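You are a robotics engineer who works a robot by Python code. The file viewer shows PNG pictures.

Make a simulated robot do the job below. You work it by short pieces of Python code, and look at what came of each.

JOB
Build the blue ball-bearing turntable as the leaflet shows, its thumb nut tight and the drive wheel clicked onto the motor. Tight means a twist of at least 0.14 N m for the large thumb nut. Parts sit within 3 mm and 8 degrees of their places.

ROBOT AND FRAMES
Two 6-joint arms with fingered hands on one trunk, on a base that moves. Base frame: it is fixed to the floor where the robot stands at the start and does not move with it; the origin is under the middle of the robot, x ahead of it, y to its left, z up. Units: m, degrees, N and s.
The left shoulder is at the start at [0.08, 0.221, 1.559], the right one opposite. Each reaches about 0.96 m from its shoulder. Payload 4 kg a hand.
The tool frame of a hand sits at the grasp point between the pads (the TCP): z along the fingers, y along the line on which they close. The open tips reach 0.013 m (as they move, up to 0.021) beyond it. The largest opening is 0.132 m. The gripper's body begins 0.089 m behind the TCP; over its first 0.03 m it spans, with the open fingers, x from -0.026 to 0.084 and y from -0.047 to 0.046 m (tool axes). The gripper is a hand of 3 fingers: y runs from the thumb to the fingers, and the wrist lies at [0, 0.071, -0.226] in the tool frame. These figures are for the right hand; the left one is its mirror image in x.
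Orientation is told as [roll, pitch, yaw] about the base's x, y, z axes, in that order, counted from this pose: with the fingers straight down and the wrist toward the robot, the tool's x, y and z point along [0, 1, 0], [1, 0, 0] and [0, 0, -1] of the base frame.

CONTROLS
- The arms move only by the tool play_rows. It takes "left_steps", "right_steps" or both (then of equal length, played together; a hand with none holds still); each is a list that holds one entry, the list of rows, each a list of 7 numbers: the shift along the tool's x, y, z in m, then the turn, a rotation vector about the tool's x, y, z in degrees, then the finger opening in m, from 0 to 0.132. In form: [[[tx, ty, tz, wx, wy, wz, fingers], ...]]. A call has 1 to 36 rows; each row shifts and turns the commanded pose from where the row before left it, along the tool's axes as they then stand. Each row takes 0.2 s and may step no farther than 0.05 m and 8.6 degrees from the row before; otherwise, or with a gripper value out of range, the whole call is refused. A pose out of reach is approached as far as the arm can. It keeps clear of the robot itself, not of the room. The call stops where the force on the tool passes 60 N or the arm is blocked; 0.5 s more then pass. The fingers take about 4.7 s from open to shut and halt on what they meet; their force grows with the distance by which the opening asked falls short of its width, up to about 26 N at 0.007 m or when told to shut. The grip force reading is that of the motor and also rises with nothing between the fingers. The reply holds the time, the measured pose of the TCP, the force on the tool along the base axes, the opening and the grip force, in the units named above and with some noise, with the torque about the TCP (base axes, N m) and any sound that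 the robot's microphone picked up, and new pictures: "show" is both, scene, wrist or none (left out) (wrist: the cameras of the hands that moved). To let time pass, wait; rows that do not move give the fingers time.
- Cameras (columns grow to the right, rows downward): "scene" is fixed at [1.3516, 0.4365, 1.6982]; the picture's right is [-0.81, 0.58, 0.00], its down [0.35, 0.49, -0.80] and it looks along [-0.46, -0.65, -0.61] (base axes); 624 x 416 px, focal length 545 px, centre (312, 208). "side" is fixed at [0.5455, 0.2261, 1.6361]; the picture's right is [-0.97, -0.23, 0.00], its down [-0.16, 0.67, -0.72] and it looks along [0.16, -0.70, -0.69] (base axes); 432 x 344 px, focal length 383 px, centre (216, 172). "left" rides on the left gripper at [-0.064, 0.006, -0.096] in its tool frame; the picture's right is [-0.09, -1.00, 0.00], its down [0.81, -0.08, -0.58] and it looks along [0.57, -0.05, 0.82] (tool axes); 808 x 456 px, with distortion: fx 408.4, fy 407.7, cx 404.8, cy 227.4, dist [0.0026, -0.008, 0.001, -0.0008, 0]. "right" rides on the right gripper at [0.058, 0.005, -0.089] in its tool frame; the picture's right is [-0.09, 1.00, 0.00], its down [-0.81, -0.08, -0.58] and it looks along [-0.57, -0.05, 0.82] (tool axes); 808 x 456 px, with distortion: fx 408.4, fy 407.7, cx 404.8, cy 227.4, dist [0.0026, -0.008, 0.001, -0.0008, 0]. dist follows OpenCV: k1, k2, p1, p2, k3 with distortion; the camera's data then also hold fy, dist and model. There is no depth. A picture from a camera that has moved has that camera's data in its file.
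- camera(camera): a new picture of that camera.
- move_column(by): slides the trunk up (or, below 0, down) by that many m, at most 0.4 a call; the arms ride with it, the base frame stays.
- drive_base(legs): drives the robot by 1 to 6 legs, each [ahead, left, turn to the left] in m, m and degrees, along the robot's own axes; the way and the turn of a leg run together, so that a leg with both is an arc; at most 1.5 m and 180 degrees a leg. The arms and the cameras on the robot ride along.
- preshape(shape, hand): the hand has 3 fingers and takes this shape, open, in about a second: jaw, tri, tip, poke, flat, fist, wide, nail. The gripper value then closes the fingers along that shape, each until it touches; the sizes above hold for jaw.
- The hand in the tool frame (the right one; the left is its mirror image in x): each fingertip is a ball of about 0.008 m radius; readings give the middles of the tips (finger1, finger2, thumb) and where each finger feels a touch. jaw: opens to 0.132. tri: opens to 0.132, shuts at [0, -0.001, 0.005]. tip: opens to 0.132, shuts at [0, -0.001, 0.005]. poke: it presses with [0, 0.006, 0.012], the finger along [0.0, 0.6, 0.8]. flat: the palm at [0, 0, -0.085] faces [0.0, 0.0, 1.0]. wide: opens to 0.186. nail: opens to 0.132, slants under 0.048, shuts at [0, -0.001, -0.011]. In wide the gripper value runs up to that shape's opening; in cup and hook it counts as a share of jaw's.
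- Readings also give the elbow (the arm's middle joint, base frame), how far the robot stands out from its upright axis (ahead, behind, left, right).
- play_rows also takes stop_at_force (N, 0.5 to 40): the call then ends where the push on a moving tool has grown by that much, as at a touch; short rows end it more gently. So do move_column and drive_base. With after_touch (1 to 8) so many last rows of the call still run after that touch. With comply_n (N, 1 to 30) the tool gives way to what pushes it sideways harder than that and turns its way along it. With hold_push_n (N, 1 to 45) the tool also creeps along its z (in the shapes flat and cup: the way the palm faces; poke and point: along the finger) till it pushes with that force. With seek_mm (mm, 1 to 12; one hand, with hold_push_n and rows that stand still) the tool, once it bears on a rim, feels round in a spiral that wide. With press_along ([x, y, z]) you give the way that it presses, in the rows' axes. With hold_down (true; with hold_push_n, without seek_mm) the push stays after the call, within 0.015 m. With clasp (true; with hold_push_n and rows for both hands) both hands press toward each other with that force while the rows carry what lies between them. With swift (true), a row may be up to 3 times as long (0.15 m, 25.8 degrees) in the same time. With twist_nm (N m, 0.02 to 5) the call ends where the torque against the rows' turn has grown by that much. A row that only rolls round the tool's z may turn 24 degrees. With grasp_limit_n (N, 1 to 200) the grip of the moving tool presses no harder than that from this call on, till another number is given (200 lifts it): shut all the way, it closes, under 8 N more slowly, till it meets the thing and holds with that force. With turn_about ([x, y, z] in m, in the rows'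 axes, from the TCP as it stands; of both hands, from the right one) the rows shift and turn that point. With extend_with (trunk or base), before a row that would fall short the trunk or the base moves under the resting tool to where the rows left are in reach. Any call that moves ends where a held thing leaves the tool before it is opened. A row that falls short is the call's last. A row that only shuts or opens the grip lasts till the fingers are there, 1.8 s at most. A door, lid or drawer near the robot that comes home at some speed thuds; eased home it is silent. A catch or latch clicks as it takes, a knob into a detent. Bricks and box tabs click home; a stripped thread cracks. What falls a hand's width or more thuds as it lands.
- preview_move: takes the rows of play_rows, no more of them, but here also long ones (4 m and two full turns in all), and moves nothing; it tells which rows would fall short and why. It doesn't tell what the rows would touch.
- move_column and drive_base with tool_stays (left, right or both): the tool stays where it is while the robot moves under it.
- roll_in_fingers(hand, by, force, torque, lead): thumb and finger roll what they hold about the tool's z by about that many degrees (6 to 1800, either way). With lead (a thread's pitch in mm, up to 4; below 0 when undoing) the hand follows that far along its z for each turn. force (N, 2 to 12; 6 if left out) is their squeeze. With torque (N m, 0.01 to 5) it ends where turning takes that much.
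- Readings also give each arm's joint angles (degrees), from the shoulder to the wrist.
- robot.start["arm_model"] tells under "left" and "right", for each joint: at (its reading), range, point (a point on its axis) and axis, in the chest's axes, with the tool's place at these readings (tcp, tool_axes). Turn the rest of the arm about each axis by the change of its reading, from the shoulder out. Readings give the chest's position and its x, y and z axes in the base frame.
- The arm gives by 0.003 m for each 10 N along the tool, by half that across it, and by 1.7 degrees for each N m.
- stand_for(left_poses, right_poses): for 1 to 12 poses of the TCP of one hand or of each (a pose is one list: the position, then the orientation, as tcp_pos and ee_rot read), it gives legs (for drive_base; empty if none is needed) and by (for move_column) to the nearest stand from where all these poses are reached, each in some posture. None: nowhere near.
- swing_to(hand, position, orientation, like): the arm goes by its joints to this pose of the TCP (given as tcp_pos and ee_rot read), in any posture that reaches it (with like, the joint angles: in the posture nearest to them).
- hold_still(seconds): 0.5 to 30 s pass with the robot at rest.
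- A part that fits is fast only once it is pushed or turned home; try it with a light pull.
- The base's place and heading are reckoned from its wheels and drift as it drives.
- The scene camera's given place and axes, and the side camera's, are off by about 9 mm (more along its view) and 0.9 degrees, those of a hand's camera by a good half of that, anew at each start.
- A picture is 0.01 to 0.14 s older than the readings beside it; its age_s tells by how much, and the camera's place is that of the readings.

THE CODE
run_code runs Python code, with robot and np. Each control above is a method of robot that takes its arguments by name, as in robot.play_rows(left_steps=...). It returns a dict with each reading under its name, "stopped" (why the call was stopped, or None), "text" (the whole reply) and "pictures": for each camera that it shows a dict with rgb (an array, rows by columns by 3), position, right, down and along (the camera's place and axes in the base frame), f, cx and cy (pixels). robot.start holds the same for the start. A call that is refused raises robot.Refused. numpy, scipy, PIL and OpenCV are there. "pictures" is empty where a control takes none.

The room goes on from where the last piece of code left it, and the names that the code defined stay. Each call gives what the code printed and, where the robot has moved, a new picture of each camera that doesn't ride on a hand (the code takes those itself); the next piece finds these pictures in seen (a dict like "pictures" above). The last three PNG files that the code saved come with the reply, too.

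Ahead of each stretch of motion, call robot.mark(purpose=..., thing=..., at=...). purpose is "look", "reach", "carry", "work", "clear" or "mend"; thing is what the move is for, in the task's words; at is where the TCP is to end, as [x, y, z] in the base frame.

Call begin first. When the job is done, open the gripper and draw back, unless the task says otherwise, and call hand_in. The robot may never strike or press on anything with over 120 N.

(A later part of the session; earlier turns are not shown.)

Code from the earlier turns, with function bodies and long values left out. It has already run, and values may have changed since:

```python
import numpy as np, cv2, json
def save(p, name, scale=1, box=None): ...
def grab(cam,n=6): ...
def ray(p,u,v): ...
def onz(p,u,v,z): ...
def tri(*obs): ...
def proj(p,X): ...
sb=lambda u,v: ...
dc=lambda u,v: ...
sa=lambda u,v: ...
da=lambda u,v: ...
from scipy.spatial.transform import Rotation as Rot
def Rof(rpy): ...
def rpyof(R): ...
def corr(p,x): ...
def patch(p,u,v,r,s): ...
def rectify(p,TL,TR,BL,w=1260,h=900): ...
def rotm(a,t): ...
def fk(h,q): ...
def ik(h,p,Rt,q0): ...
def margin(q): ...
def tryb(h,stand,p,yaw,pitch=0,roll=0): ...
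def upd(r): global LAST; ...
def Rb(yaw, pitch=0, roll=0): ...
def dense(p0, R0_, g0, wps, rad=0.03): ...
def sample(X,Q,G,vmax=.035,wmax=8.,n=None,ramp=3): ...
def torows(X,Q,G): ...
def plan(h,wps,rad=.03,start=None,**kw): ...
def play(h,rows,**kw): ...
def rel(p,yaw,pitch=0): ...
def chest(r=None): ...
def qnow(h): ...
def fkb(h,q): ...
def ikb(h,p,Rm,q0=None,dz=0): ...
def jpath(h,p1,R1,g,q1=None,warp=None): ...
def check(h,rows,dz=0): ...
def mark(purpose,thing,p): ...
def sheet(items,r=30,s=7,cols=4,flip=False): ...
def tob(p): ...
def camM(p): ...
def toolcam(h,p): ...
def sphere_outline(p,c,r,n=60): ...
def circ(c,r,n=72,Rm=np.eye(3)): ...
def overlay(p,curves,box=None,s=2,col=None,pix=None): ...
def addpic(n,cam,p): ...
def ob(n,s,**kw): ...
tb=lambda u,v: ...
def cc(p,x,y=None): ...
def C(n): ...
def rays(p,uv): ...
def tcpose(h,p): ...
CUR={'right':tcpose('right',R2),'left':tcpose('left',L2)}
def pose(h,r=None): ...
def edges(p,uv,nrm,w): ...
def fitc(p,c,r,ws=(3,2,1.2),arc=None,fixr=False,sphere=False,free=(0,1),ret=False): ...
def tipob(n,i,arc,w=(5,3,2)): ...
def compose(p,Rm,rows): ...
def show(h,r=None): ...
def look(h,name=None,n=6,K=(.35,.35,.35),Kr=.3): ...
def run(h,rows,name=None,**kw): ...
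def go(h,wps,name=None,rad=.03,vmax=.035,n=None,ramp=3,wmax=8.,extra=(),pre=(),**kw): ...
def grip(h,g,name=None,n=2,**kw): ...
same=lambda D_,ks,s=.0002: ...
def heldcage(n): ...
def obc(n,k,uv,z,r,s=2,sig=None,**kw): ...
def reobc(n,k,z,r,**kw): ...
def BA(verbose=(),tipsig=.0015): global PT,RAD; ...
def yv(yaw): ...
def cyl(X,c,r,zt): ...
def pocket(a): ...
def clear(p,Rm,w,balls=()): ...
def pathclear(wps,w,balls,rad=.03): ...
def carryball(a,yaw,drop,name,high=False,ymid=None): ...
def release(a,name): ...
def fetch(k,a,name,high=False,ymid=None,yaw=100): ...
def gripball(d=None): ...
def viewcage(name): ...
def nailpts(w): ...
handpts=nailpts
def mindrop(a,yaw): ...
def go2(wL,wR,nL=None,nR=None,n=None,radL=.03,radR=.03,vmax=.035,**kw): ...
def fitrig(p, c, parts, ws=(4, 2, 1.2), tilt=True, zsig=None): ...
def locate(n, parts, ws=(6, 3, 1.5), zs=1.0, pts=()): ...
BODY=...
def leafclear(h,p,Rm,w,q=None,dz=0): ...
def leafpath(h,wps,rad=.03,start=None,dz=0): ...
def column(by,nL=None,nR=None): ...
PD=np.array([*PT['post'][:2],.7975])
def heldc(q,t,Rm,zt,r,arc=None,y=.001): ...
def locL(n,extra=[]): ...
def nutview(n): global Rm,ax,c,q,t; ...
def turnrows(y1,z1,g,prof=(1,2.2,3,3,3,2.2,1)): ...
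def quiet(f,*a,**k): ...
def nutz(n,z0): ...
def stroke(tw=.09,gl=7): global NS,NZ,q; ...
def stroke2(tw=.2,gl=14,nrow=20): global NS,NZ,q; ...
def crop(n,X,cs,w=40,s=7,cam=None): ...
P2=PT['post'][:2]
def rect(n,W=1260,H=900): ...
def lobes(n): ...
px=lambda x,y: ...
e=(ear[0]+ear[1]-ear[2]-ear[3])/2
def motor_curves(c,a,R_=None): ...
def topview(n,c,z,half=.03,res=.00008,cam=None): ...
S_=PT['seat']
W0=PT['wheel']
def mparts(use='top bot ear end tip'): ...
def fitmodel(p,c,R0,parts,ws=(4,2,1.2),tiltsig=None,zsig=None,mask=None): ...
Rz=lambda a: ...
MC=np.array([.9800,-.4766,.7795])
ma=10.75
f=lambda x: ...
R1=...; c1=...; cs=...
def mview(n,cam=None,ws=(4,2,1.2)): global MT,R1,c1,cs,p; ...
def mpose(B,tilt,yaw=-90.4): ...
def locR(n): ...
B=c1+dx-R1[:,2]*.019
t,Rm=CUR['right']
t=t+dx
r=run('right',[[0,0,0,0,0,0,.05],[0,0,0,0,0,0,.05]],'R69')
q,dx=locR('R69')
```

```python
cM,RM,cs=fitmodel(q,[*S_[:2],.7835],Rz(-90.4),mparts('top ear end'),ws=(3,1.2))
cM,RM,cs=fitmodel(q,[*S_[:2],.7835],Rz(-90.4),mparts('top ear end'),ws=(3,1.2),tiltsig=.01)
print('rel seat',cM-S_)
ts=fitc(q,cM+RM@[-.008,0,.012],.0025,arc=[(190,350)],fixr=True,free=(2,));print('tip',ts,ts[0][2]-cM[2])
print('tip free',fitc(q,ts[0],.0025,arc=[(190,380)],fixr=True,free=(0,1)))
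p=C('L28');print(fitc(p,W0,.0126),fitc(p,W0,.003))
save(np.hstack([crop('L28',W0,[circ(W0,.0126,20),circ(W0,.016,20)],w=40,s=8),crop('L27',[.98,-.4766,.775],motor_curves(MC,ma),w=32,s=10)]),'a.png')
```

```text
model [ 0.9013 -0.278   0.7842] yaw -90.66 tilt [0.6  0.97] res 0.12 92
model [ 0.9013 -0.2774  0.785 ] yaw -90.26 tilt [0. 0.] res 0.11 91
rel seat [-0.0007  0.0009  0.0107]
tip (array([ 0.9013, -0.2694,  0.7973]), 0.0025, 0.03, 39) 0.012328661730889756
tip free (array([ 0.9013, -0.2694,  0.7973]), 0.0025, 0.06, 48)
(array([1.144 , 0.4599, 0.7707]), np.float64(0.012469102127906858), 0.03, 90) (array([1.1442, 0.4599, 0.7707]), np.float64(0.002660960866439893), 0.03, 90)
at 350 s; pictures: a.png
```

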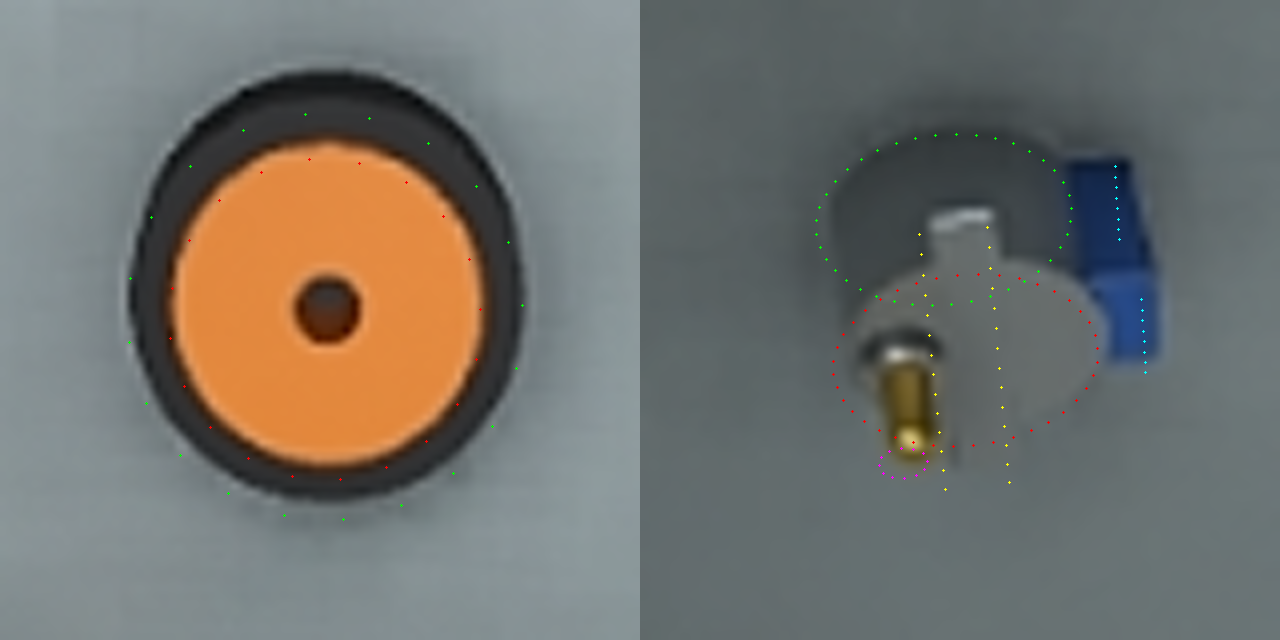

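```python
SHT=np.array([.9013,-.2700,.7964])
```

```text
at 350 s; pictures: none, as the robot has not moved
```

```python
def chain(h,p_,y,dz,q0):
    q_,e=ikb(h,p_,Rb(y),np.array(q0,float),dz);T_,R_,pts,_=fkb(h,q_);pts=np.vstack([pts,T_])+[0,0,dz]
    return q_,e,pts,np.vstack([np.linspace(pts[i],pts[i+1],10) for i in range(len(pts)-1)])
dz=-.12
qL,e,ptsL,XL=chain('left',[*SHT[:2],.80],-165,dz,[-71,29,50,-41,-79,-87]);print(qL.round(0),e,ptsL.round(3))
qN,e,ptsN,XN=chain('left',[*P2,.835],-127,dz,[-68,17,74,-40,-96,-86])
for p_,y in [([.87,-.525,.85],68),([.87,-.525,.85],30),([.83,-.52,.85],30),([.82,-.52,.83],20),([.80,-.52,.85],40),([.9,-.52,.83],20)]:
    qR,e,ptsR,XR=chain('right',p_,y,dz,[46,-6,106,-37,-83,-80]);qR0=chain('right',p_,y,0,[46,-6,106,-37,-83,-80])[0]
    print(p_,y,qR.round(0),round(e,4),'margin',margin(qR).round(0),margin(qR0).round(0),'dist',np.linalg.norm(XL[:,None]-XR,axis=2).min().round(3),'(nut)',np.linalg.norm(XN[:,None]-XR,axis=2).min().round(3),'min v',XR[:,1].min().round(3),'elbow',ptsR[2].round(3))
```

```text
Traceback (most recent call last):
  File "code131", line 5, in <module>
    qL,e,ptsL,XL=chain('left',[*SHT[:2],.80],-165,dz,[-71,29,50,-41,-79,-87]);print(qL.round(0),e,ptsL.round(3))
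                 ~~~~~^^^^^^^^^^^^^^^^^^^^^^^^^^^^^^^^^^^^^^^^^^^^^^^^^^^^^^^
  File "code131", line 2, in chain
    q_,e=ikb(h,p_,Rb(y),np.array(q0,float),dz);T_,R_,pts,_=fkb(h,q_);pts=np.vstack([pts,T_])+[0,0,dz]
                                               ^^^^^^^^^^^
ValueError: not enough values to unpack (expected 4, got 3)
at 350 s; pictures: none, as the robot has not moved
```

```python
def chain(h,p_,y,dz,q0):
    q_,e=ikb(h,p_,Rb(y),np.array(q0,float),dz);T_,R_,pts=fkb(h,q_);pts=np.vstack([pts,T_])+[0,0,dz]
    return q_,e,pts,np.vstack([np.linspace(pts[i],pts[i+1],10) for i in range(len(pts)-1)])
dz=-.12
qL,e,ptsL,XL=chain('left',[*SHT[:2],.80],-165,dz,[-71,29,50,-41,-79,-87]);print(qL.round(0),e,ptsL.round(3))
qN,e,ptsN,XN=chain('left',[*P2,.835],-127,dz,[-68,17,74,-40,-96,-86])
for p_,y in [([.87,-.525,.85],68),([.87,-.525,.85],30),([.83,-.52,.85],30),([.82,-.52,.83],20),([.80,-.52,.85],40),([.9,-.52,.83],20),([.87,-.5,.83],10)]:
    qR,e,ptsR,XR=chain('right',p_,y,dz,[46,-6,106,-37,-83,-80]);qR0=chain('right',p_,y,0,[46,-6,106,-37,-83,-80])[0]
    print(p_,y,qR.round(0),round(e,4),'margin',margin(qR).round(0),margin(qR0).round(0),'dist',np.linalg.norm(XL[:,None]-XR,axis=2).min().round(3),'(nut)',np.linalg.norm(XN[:,None]-XR,axis=2).min().round(3),'min v',XR[:,1].min().round(3),'elbow',ptsR[2].round(3))
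```

```text
[-71.  30.  47. -41. -77. -85.] 1.2104452074347116e-06 [[ 0.65   0.228  1.547]
 [ 0.65   0.228  1.444]
 [ 0.725  0.018  1.14 ]
 [ 0.757 -0.075  1.078]
 [ 0.833 -0.288  1.026]
 [ 0.876 -0.277  0.972]
 [ 0.901 -0.27   0.8  ]]
[0.87, -0.525, 0.85] 68 [  46.   -6.  103.  -37.  -81. -113.] 0.0 margin 34.0 50.0 dist 0.081 (nut) 0.118 min v -0.525 elbow [ 0.654 -0.215  1.068]
[0.87, -0.525, 0.85] 30 [  45.    1.   96.  -40. -105.  -83.] 0.0 margin 10.0 26.0 dist 0.078 (nut) 0.117 min v -0.525 elbow [ 0.687 -0.247  1.071]
[0.83, -0.52, 0.85] 30 [  49.   -3.  101.  -40. -103.  -86.] 0.0 margin 12.0 28.0 dist 0.09 (nut) 0.129 min v -0.52 elbow [ 0.664 -0.226  1.068]
[0.82, -0.52, 0.83] 20 [  51.   -3.   97.  -39. -106.  -77.] 0.0 margin 9.0 26.0 dist 0.093 (nut) 0.134 min v -0.52 elbow [ 0.667 -0.231  1.068]
[0.8, -0.52, 0.85] 40 [ 53.  -8. 106. -40. -94. -97.] 0.0 margin 21.0 36.0 dist 0.102 (nut) 0.139 min v -0.52 elbow [ 0.644 -0.202  1.068]
[0.9, -0.52, 0.83] 20 [  42.    6.   87.  -37. -110.  -70.] 0.0 margin 5.0 23.0 dist 0.068 (nut) 0.109 min v -0.52 elbow [ 0.711 -0.266  1.076]
[0.87, -0.5, 0.83] 10 [  44.    2.   92.  -35. -115.  -63.] 0.0 margin -0.0 18.0 dist 0.073 (nut) 0.115 min v -0.5 elbow [ 0.691 -0.25   1.071]
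at 350 s; pictures: none, as the robot has not moved
```

```python
for p_,y in [([.74,-.53,.85],30),([.70,-.53,.85],20),([.70,-.53,.83],10),([.66,-.54,.84],5),([.68,-.54,.84],15)]:
    qR,e,ptsR,XR=chain('right',p_,y,dz,[46,-6,106,-37,-83,-80]);qR0=chain('right',p_,y,0,[46,-6,106,-37,-83,-80])[0]
    H=np.vstack([handpts(.05),BODY]);X=np.array(p_)+H[:,:3]@Rb(y).T
    print(p_,y,qR.round(0),qR0.round(0),'margin',margin(qR).round(0),margin(qR0).round(0),'dist',np.linalg.norm(XL[:,None]-XR,axis=2).min().round(3),'min v',(X[:,1]-H[:,3]).min().round(3),(XR[:,1].min()-.05).round(3),'elbow',ptsR[2].round(3))
t,Rm=CUR['right']
wR=[(t+[0,-.003,.04],Rm,.05),(np.array([.84,-.45,.845]),Rb(10),.05),(np.array([.69,-.53,.84]),Rb(10),.05)]
rows=plan('right',wR,.03);print(len(rows),robot.preview_move(right_steps=[rows])['text'])
```

```text
[0.74, -0.53, 0.85] 30 [ 63. -10. 107. -40. -94. -97.] [ 63.  -7.  84. -41. -79. -83.] margin 21.0 36.0 dist 0.127 min v -0.583 -0.58 elbow [ 0.641 -0.19   1.069]
[0.7, -0.53, 0.85] 20 [ 69. -11. 108. -40. -96. -94.] [ 69.  -8.  85. -41. -81. -81.] margin 19.0 34.0 dist 0.142 min v -0.583 -0.58 elbow [ 0.642 -0.185  1.069]
[0.7, -0.53, 0.83] 10 [  70.   -9.  103.  -40. -100.  -84.] [ 70.  -5.  78. -39. -84. -71.] margin 15.0 31.0 dist 0.142 min v -0.588 -0.58 elbow [ 0.647 -0.196  1.068]
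[0.66, -0.54, 0.84] 5 [  77.   -8.  104.  -40. -100.  -87.] [ 77.  -5.  80. -40. -84. -74.] margin 15.0 30.0 dist 0.143 min v -0.604 -0.59 elbow [ 0.65  -0.199  1.068]
[0.68, -0.54, 0.84] 15 [ 73.  -9. 105. -40. -96. -92.] [ 73.  -6.  81. -41. -80. -79.] margin 19.0 34.0 dist 0.143 min v -0.593 -0.59 elbow [ 0.647 -0.193  1.068]
14 every row is in reach
right fingertips at the last pose, as now bent (base frame): [[0.246, -0.848, 0.835], [0.235, -0.869, 0.835], [0.181, -0.826, 0.836]]
at 350 s; pictures: scene, side
```

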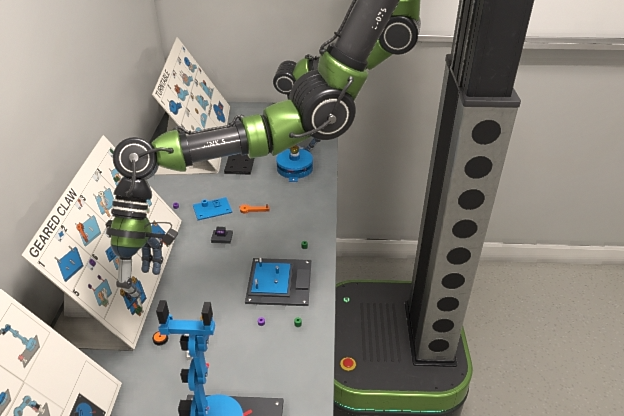

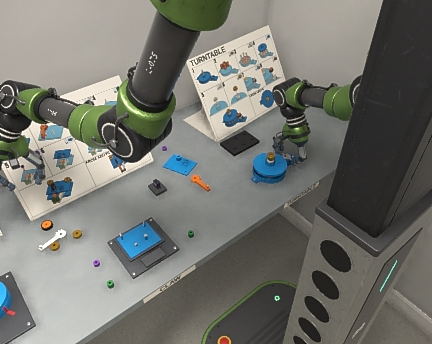

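```python
mark('clear','motor',[.69,-.53,.94])
wR=[(t+[0,-.002,.045],Rm,.05),(np.array([.85,-.45,.89]),Rb(12),.05),(np.array([.69,-.53,.94]),Rb(15),.05)]
r=go('right',wR,'R70',rad=.04)
W0=np.array([1.1445,.4598,.7707])
mark('reach','drive wheel',[*W0[:2],.7755])
column(-.13,'L29',None)
p=C('L29');print(fitc(p,W0,.0125,ws=(8,4,1.2)),fitc(p,W0,.0027,ws=(4,2,1.2)))
save(overlay(p,[circ(W0,.0125,30),circ(W0,.016,30),circ(W0-[0,0,.01],.016,30)],(200,20,620,340),3),'a.png')
```

```text
right t 353.4 stop: None | p [ 0.6883 -0.5296  0.9406] rpy [ 0.2 -0.1 14.5] F [ 0.7 -0.5  0.5] T [-0.03  0.03  0.  ] w 0.0494 gf 0.0 q [ 72. -10. 103. -40. -95. -89.] zc 1.5643
   tips [[0.0121, 0.0329, 0.0066], [-0.0116, 0.0332, 0.0047], [0.0003, -0.0351, 0.0048]] {"right joints allow a turn about the tool's z of": [30.0, -70.0]}
   est [ 0.6897 -0.5297  0.94  ] [ 0.06 -0.03 14.86] meas-pred mm [-0.9  0.9  0. ]
left t 355.5 stop: None | p [1.1456 0.4609 0.815 ] rpy [   0.2    0.1 -100.3] F [ 0.2 -0.1  0.1] T [ 0.02  0.05 -0.01] w 0.046 gf 0.1 q [  19.   20.   67.  -37.  -69. -112.] zc 1.4339
   tips [[-0.012, 0.0304, 0.0048], [0.0122, 0.031, 0.0056], [0.0, -0.0318, 0.0033]] {}
   est [1.1455 0.4613 0.8151] [   0.07    0.05 -100.12] meas-pred mm [ 0.7 -1.3  1.1]
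right t 355.5 stop: None | p [ 0.6884 -0.53    0.812 ] rpy [-0.1 -0.  14.9] F [0.1 0.2 0.1] T [ 0.04  0.02 -0.02] w 0.0494 gf 0.1 q [ 72. -11. 104. -40. -94. -89.] zc 1.4339
   tips [[0.0121, 0.0329, 0.0066], [-0.0116, 0.0332, 0.0047], [0.0003, -0.0351, 0.0048]] {}
   est [ 0.6892 -0.5298  0.8117] [ 0.03 -0.02 14.89] meas-pred mm [-0.9 -0.2  2.1]
(array([1.1445, 0.4599, 0.7707]), np.float64(0.012452300464648283), 0.05, 90) (array([1.1448, 0.4599, 0.7707]), np.float64(0.0027088675009186765), 0.05, 90)
at 355 s; pictures: scene, side, a.png
```

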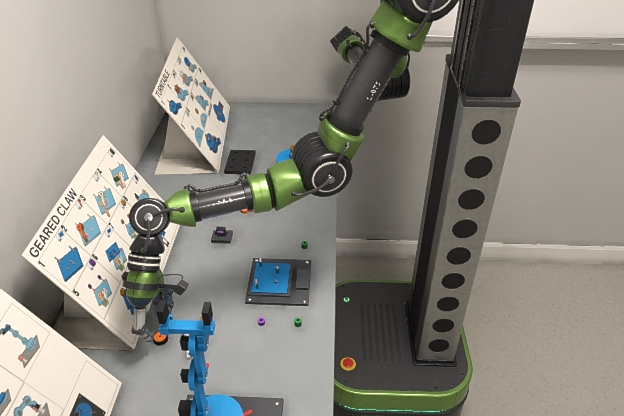

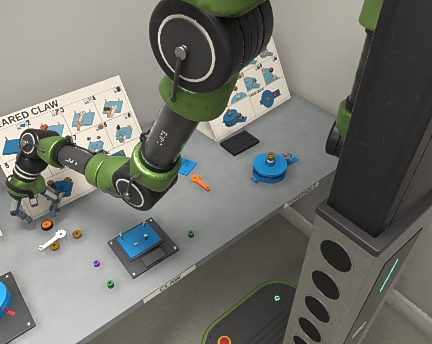

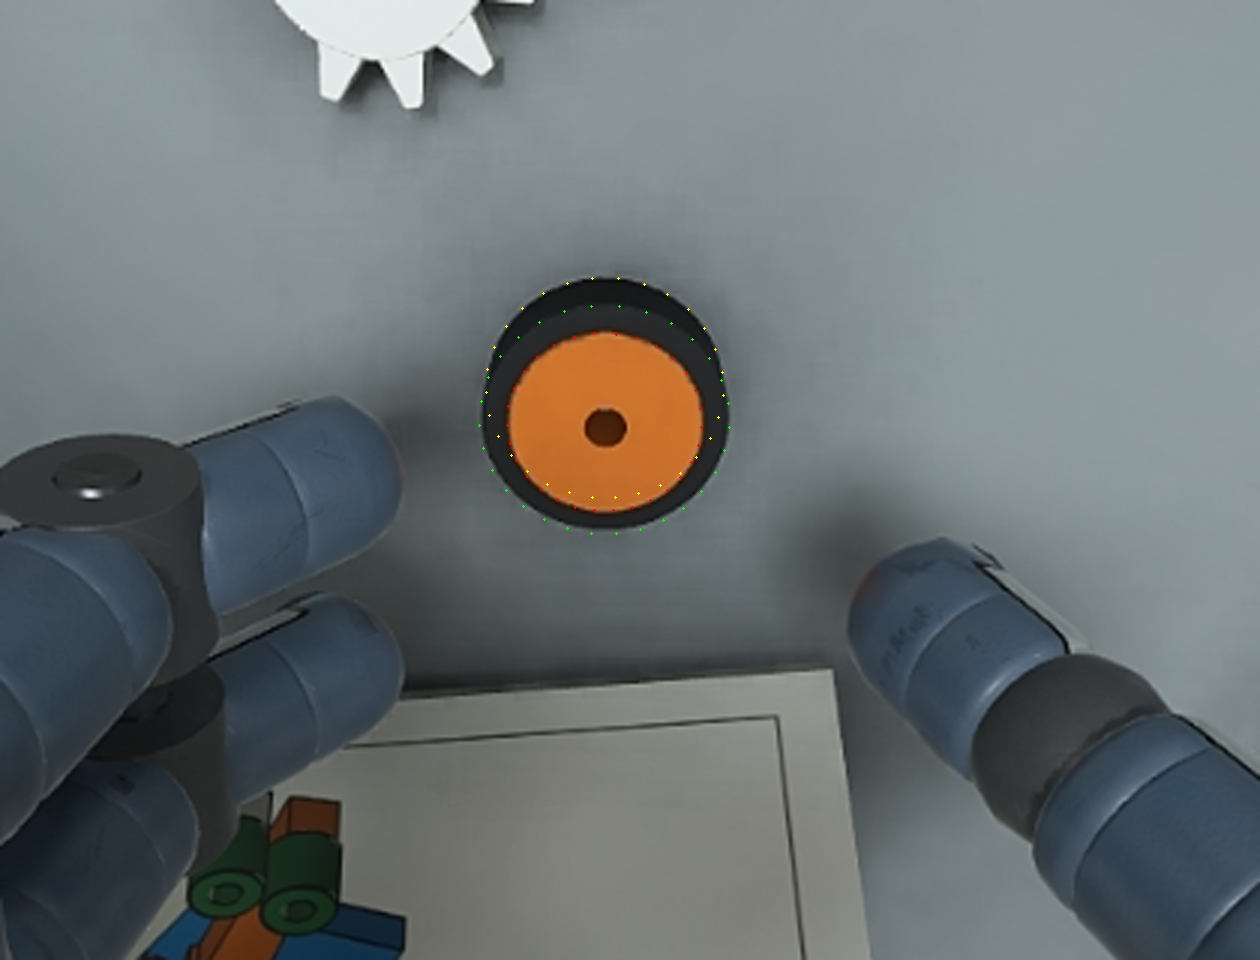

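```python
Rh=Rb(-100)@Rot.from_euler('x',-2,degrees=True).as_matrix()
gp=np.array([1.1446,.4599,.772])-.001*yv(-100)
print(leafclear('left',gp,Rh,.046))
r=go('left',[(gp+[0,0,.008],Rh,.040)],'L30',vmax=.01)
WP=[(0,.0125,None),(0,.0027,None)]
p=C('L30');c,ax,cs=fitrig(p,W0,WP,ws=(6,3,1.2),tilt=False,zsig=.3);t,Rm=CUR['left'];print('in tool',(Rm.T@(c-t)*1000).round(1))
d=c-.001*yv(-100)-t;d[:2]*=.75;d[2]=.7715-t[2]
r=go('left',[(t+d,None,.040)],'L31',vmax=.0015,ramp=1,stop_at_force=2.5)
p=C('L31');c,ax,cs=fitrig(p,W0,WP,ws=(8,4,1.2),tilt=False);t,Rm=CUR['left'];print('in tool',(Rm.T@(c-t)*1000).round(1))
save(overlay(p,cs,(240,90,580,340),4),'a.png')
```

```text
[0.4956 0.039 ]
left t 357.4 stop: None | p [1.1448 0.461  0.7799] rpy [   0.3   -1.9 -100.3] F [-0.5 -0.9  1. ] T [-0.02  0.02  0.02] w 0.0397 gf 0.0 q [  20.   22.   58.  -36.  -64. -108.] zc 1.4339
   tips [[-0.0114, 0.0278, 0.0056], [0.0126, 0.0278, 0.0061], [0.0003, -0.0294, 0.0039]] {"left joints allow a turn about the tool's z of": [40.0, -60.0]}
   est [1.1449 0.4611 0.7801] [   0.08   -1.96 -100.07] meas-pred mm [0.4 0.5 0.2]
rig [1.1453 0.4598 0.7708] axis tilt deg [-0.  0.] res 0.21
in tool [0.6 0.8 9.3]
left t 359.3 stop: stopped in row 7 (left hand): the force on the tool changed by as much as was asked; the commanded pose now lies on the row's line, as far along as the tool got | p [1.1457 0.4609 0.7763] rpy [   0.4   -1.8 -100.3] F [0.6 0.6 1.5] T [ 0.07  0.03 -0.01] w 0.0391 gf 0.1 q [  20.   23.   57.  -37.  -63. -108.] zc 1.4339
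   tips [[-0.0114, 0.0278, 0.0056], [0.0126, 0.0278, 0.0061], [0.0003, -0.0294, 0.0039]] {'left_touch': [None, None, [-0.002, -0.0324, 0.0155]], "left joints allow a turn about the tool's z of": [40.0, -50.0]}
   est [1.1452 0.461  0.7761] [   0.15   -1.91 -100.14] meas-pred mm [-0.5  0.5  4.6]
rig [1.1448 0.4599 0.7719] axis tilt deg [-0.  0.] res 0.21
in tool [-0.2  1.   4.2]
at 359 s; pictures: scene, side, a.png
```

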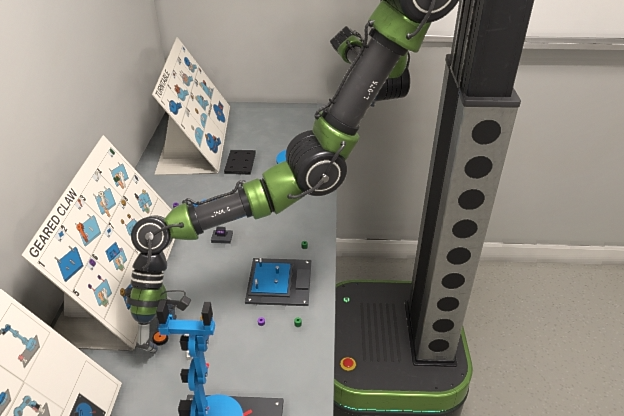

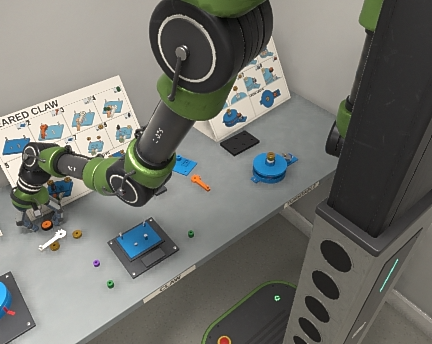

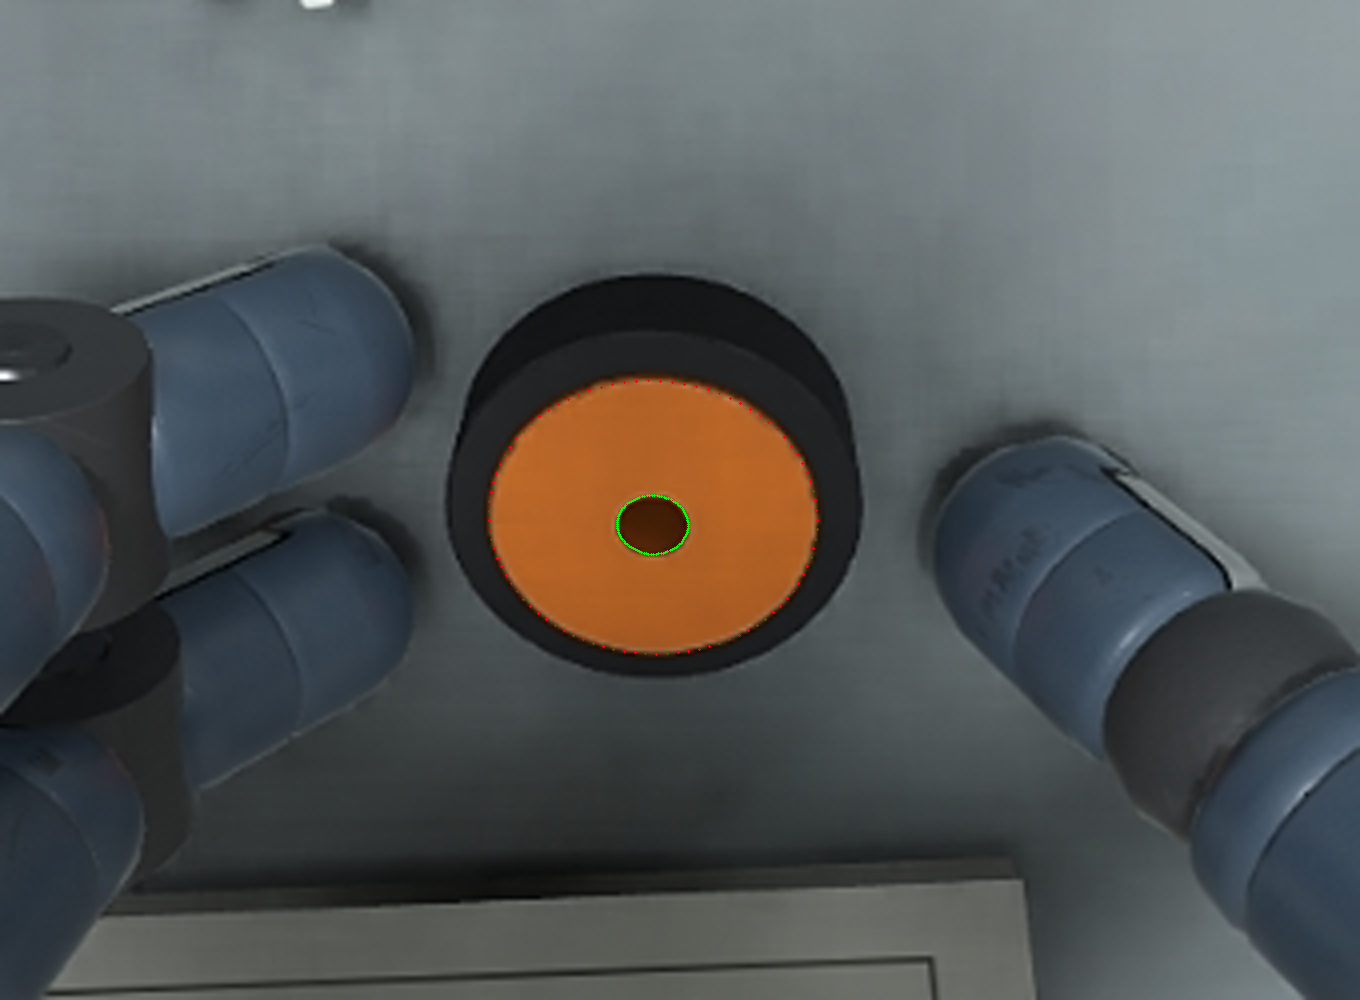

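```python
r=run('left',[[0,0,0,0,0,0,0]]*4,'L32',grasp_limit_n=6,hold_push_n=4)
def wview(n,cam=None,ws=(6,3,1.2),t=None):
    global p,c,ax,cs,WT
    p=cam or C(n);t0,Rm=CUR['left'];t=t0 if t is None else t
    c,ax,cs=fitrig(p,t+Rm@WT,WP,ws=ws);WT=Rm.T@(c-t);print('wheel in tool',(WT*1000).round(1),'axis in tool',np.degrees(Rm.T@ax)[:2].round(1))
WT=np.array([0,.001,.004]);wview('L32')
save(overlay(p,cs,(240,90,580,340),4),'a.png')
```

```text
left t 360.8 stop: None | p [1.1455 0.4606 0.776 ] rpy [   0.4   -1.8 -100.2] F [-0.   1.   4.1] T [ 0.08 -0.   -0.04] w 0.024 gf 5.7 q [  19.   23.   57.  -37.  -63. -108.] zc 1.4338
   tips [[-0.0121, 0.0205, 0.0055], [0.0126, 0.0202, 0.0045], [0.0006, -0.0218, 0.0042]] {'left_mean force': [0.49, -0.08, 2.57], 'left_touch': [[-0.0082, 0.0152, 0.0054], [0.0076, 0.0149, 0.0047], [-0.0008, -0.0184, 0.0081]], 'right_mean force': [-0.36, -0.27, -0.16], "left joints allow a turn about the tool's z of": [40.0, -50.0]}
   est [1.145  0.461  0.7758] [   0.2    -1.86 -100.16] meas-pred mm [-0.5  0.  -0.3]
rig [1.1451 0.4604 0.7715] axis tilt deg [-0.41  0.15] res 0.2
wheel in tool [0.2 0.5 4.3] axis in tool [-0.2  1.8]
at 361 s; pictures: scene, side, a.png
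```

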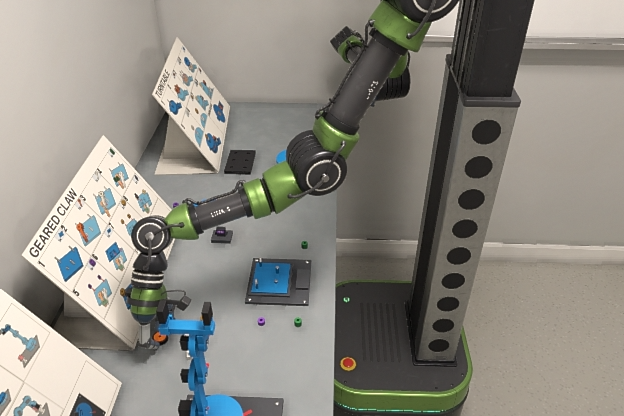

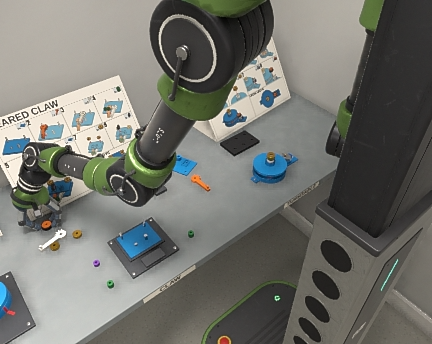

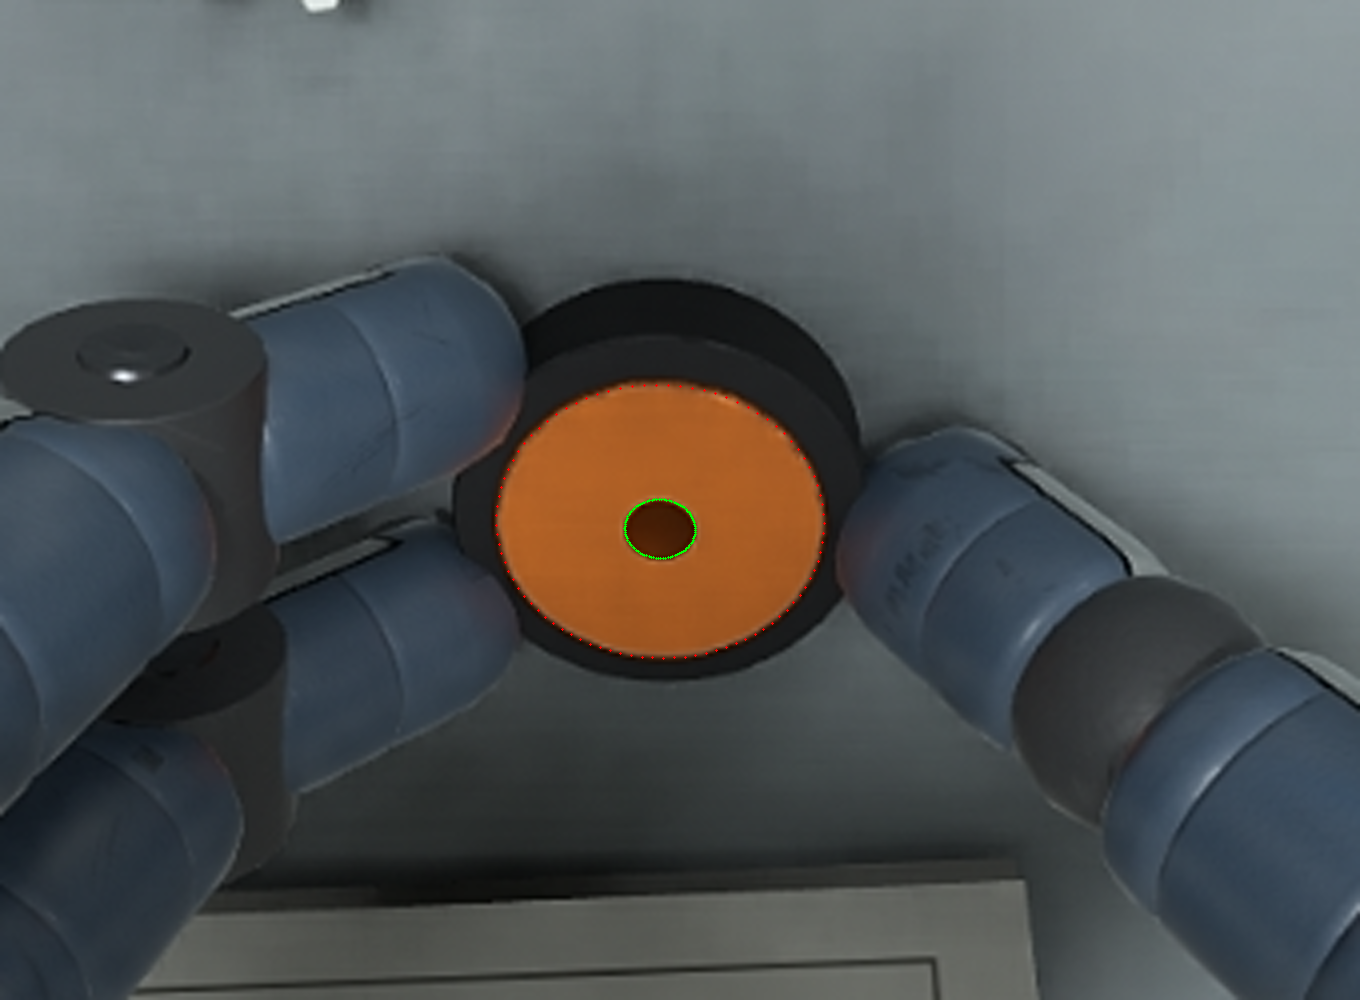

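```python
mark('carry','drive wheel',[*SHT[:2],.803])
t,Rm=CUR['left']
r=go('left',[(t+[0,0,.016],None,0)],'L33',vmax=.005)
wview('L33');save(overlay(p,cs,(240,90,580,340),4),'a.png')
```

```text
left t 362.7 stop: None | p [1.1456 0.4602 0.7898] rpy [   0.3   -1.9 -100.4] F [ 1.4  1.3 -0.3] T [ 0.    0.03 -0.01] w 0.024 gf 5.8 q [  19.   22.   61.  -36.  -66. -110.] zc 1.4343
   tips [[-0.0121, 0.0205, 0.0055], [0.0121, 0.0194, 0.0052], [0.0006, -0.0214, 0.0039]] {'left_touch': [[-0.008, 0.0156, 0.0051], [0.0079, 0.0137, 0.0052], [-0.0007, -0.0149, 0.0036]], "left joints allow a turn about the tool's z of": [40.0, -60.0]}
   est [1.1452 0.4612 0.7896] [   0.22   -1.86 -100.21] meas-pred mm [ 0.4  0.4 -2.2]
rig [1.1454 0.4606 0.785 ] axis tilt deg [-0.75  0.56] res 0.21
wheel in tool [0.4 0.3 4.7] axis in tool [-0.6  1.4]
at 363 s; pictures: scene, side, a.png
```

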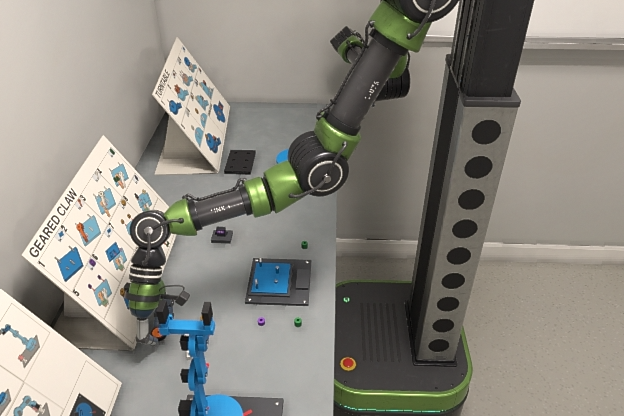

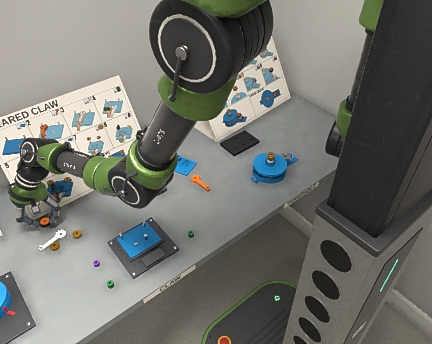

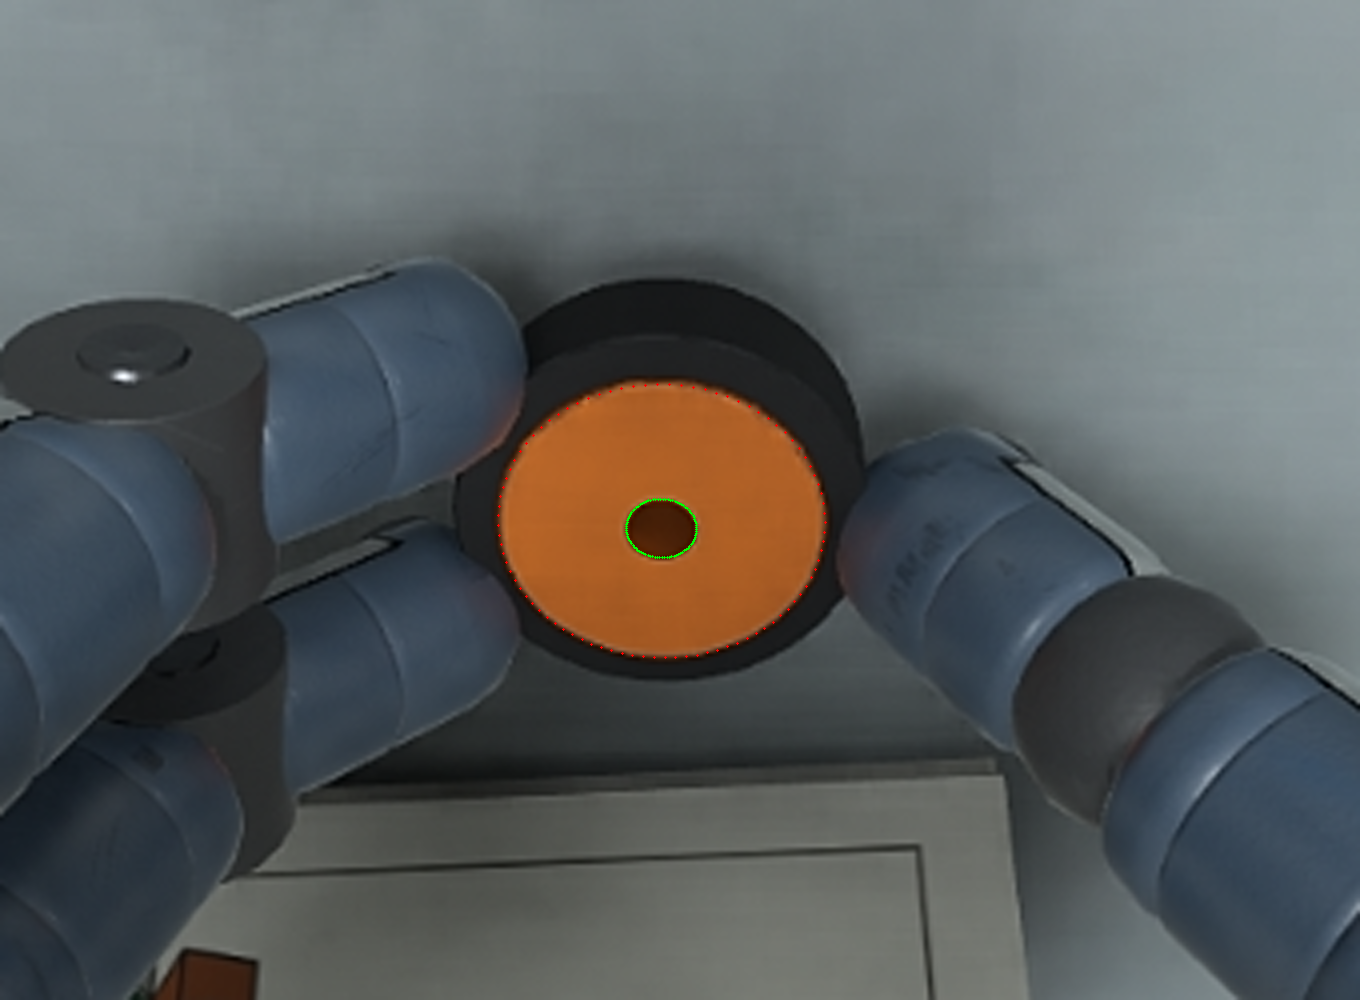

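```python
Rh=Rb(-165)@Rot.from_euler('x',-1.6,degrees=True).as_matrix()
hp=np.array([*SHT[:2],.848])-Rh@WT
t,Rm=CUR['left']
wL=[(t+[-.005,-.005,.055],Rm,0),(np.array([1.06,.1,.86]),Rb(-130),0),(np.array([.96,-.22,.875]),Rh,0),(hp,Rh,0)]
print(leafpath('left',wL,.05))
r=go('left',wL,'L34',rad=.05,vmax=.035)
wview('L34');save(overlay(p,cs+[circ(PD,.0549,120),circ(SHT,.0025,12),circ([*P2,.8347],.014,40)],(200,0,620,340),3),'a.png')
```

```text
left leaf clearance [0.1559 0.0448] end [0.2175 0.4135] min margin 24 q [-70.  27.  63. -38. -87. -94.]
None
left t 368.6 stop: None | p [ 0.9029 -0.2718  0.8556] rpy [  -0.1   -1.6 -164.7] F [-0.5 -0.2  0.4] T [-0.01  0.    0.  ] w 0.024 gf 6.0 q [-70.  27.  64. -38. -88. -94.] zc 1.4347
   tips [[-0.0121, 0.0205, 0.0055], [0.0121, 0.0194, 0.0052], [0.0006, -0.0214, 0.0039]] {'left_touch': [[-0.0075, 0.0153, 0.0051], [0.0079, 0.014, 0.0048], [-0.0013, -0.0152, 0.0036]], "left joints allow a turn about the tool's z of": [70.0, -270.0]}
   est [ 0.902  -0.2722  0.8556] [  -0.05   -1.58 -164.92] meas-pred mm [ 0.9 -2.6  3. ]
rig [ 0.9016 -0.2725  0.8511] axis tilt deg [-0.16  0.43] res 0.22
wheel in tool [0.3 0.3 4.5] axis in tool [-0.5  1.6]
at 369 s; pictures: scene, side, a.png
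```

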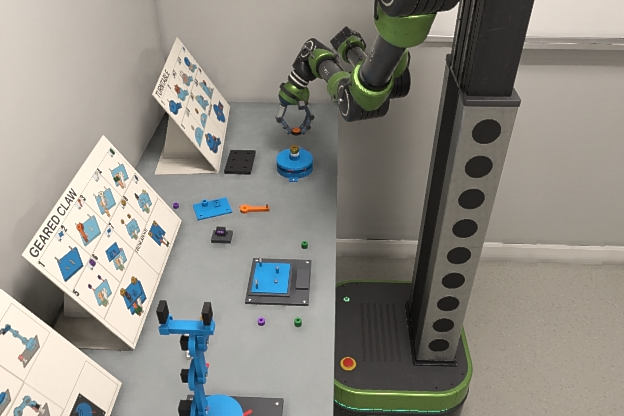

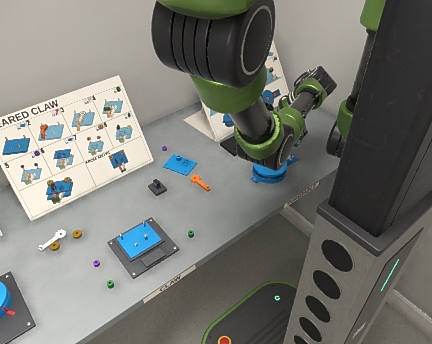

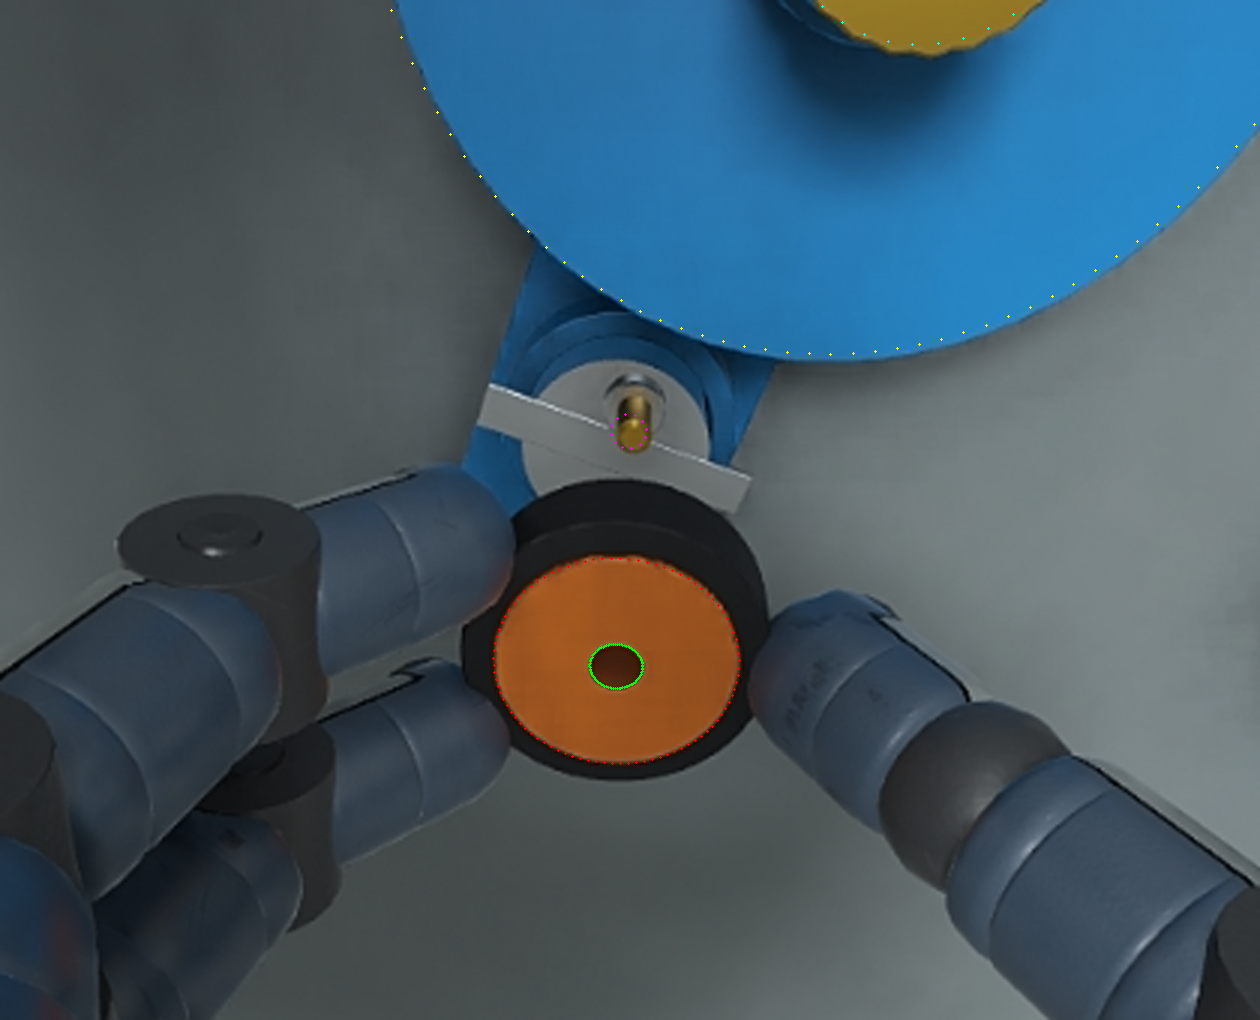

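```python
def locW(n,zs=.6,nut=True): return locate(n,[(PD,.0549,[(170,350)])]+([([*P2,.8347],.0139,[(210,330)])] if nut else []),ws=(6,3,1.2),zs=zs)
for zs,nt in((1,False),(.1,False),(.1,True)):
    q,dx=locW('L34',zs,nt)
q,dx=locW('L34',.3,True)
print('tip',fitc(q,SHT,.0025,arc=[(190,350)],fixr=True))
parts=[X for X in mparts('top ear end')];parts=parts[1:]
c1,R1,cs1=fitmodel(q,[.9013,-.278,.7842],Rz(-90.4),parts,ws=(3,1.2),tiltsig=.01,zsig=.3);print('shaft by body',c1+R1@[-.008,0,.0122])
print('ring',fitc(q,S_,.0184,arc=[(60,130)],fixr=True))
wview('L34',q,t=CUR['left'][0]+dx)
print('tyre top',fitc(q,c-[0,0,.001],.0161,arc=[(60,120),(235,305)],free=(0,1)),fitc(q,c-[0,0,.001],.0161,arc=[(60,120),(235,305)],free=(2,)))
print('tyre bottom',fitc(q,c-[0,0,.009],.0161,arc=[(40,125)],free=(2,),fixr=True))
save(overlay(q,cs1+[circ(PD,.0549,120),circ(SHT,.0025,12)],(340,80,480,190),8),'a.png')
```

```text
camera shift mm [-1.23  0.91  1.12] [np.float64(0.07)]
camera shift mm [-1.24  0.93  1.17] [np.float64(0.07)]
camera shift mm [-0.92  0.56  0.21] [np.float64(0.16), np.float64(0.2)]
camera shift mm [-0.92  0.56  0.21] [np.float64(0.16), np.float64(0.2)]
tip (array([ 0.9013, -0.27  ,  0.7964]), 0.0025, 0.02, 40)
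model [ 0.9013 -0.2779  0.7842] yaw -90.53 tilt [ 0. -0.] res 0.19 64
shaft by body [ 0.9013 -0.2699  0.7964]
ring (array([ 0.901 , -0.2789,  0.7743]), 0.0184, 0.22, 16)
rig [ 0.9007 -0.2719  0.8513] axis tilt deg [-0.15  0.39] res 0.21
wheel in tool [0.2 0.3 4.5] axis in tool [-0.5  1.6]
tyre top (array([ 0.9007, -0.2718,  0.8503]), np.float64(0.01599130211175652), 0.07, 28) (array([ 0.9007, -0.2719,  0.8501]), np.float64(0.01602174042555621), 0.12, 28)
tyre bottom (array([ 0.9007, -0.2719,  0.841 ]), 0.0161, 0.02, 19)
at 369 s; pictures: a.png
```

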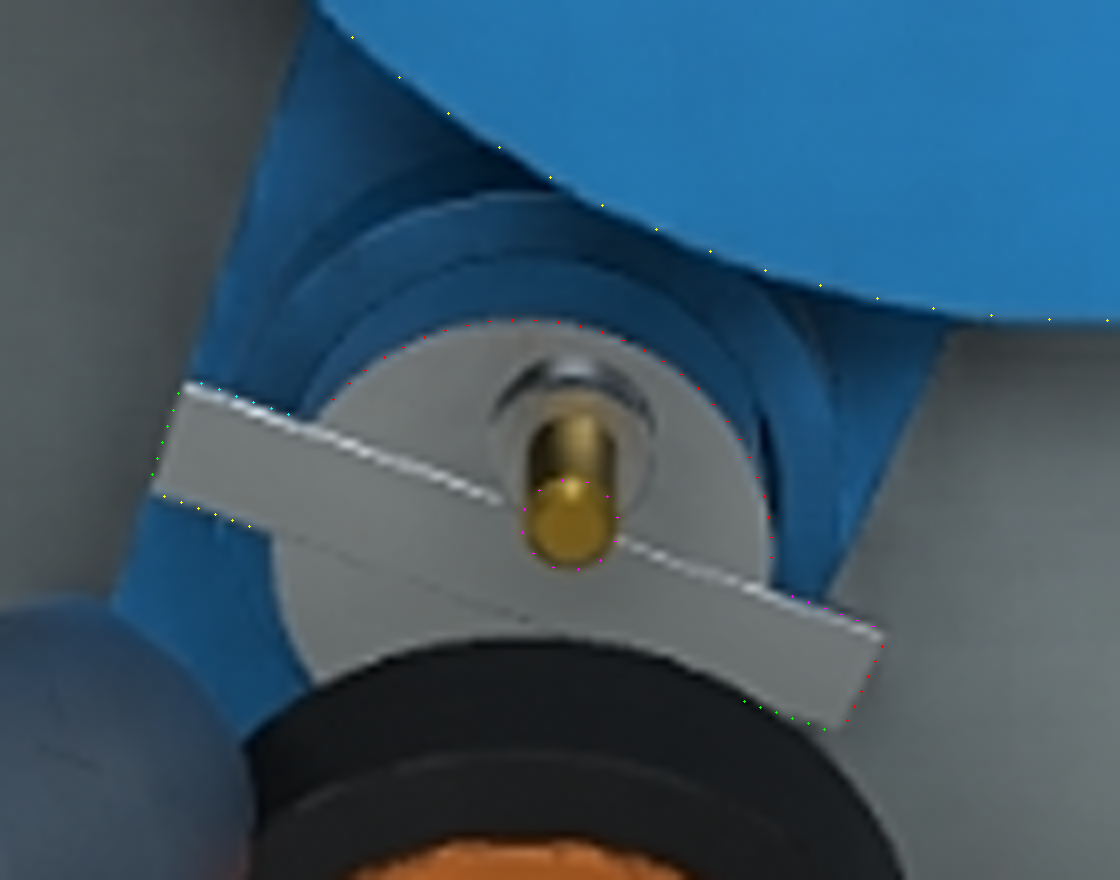

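```python
t,Rm=CUR['left'];t=t+dx;CUR['left']=(t,Rm)
def wloc(n,nut=False):
    global q,dx,t,Rm
    q,dx=locW(n,.6,nut);t,Rm=CUR['left'];t=t+dx;CUR['left']=(t,Rm);wview(n,q)
    print('bore bottom rel. shaft tip mm',((c-ax*.011-SHT)*1000).round(2))
    save(overlay(q,cs+[circ(PD,.0549,160),motor_curves(np.array([.9013,-.2779,.7842]),-90.5)[2],circ([*P2,.8347],.0139,40)],(220,0,620,320),4),'a.png')
r=go('left',[(t+(np.array([*SHT[:2],.8115])-c)*[.9,.9,1],None,0)],'L35',vmax=.01)
wloc('L35')
```

```text
left t 370.3 stop: None | p [ 0.9027 -0.2711  0.8166] rpy [   0.1   -1.8 -164.8] F [-0.3  0.3 -0.7] T [-0.01 -0.01 -0.01] w 0.024 gf 6.3 q [-70.  28.  56. -38. -82. -90.] zc 1.4347
   tips [[-0.0121, 0.0205, 0.0055], [0.0121, 0.0194, 0.0052], [0.0006, -0.0214, 0.0039]] {'left_touch': [[-0.0075, 0.0153, 0.0042], [0.0076, 0.0141, 0.005], [-0.0014, -0.0143, 0.0041]], "left joints allow a turn about the tool's z of": [70.0, -50.0]}
   est [ 0.9023 -0.2702  0.816 ] [  -0.     -1.62 -164.88] meas-pred mm [ 1.9 -1.  -0. ]
camera shift mm [-0.16  0.03  0.83] [np.float64(0.1)]
rig [ 0.9017 -0.2704  0.8125] axis tilt deg [-0.14  0.32] res 0.22
wheel in tool [0.1 0.3 4.3] axis in tool [-0.4  1.7]
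bore bottom rel. shaft tip mm [ 0.44 -0.43  5.14]
at 370 s; pictures: scene, side, a.png
```

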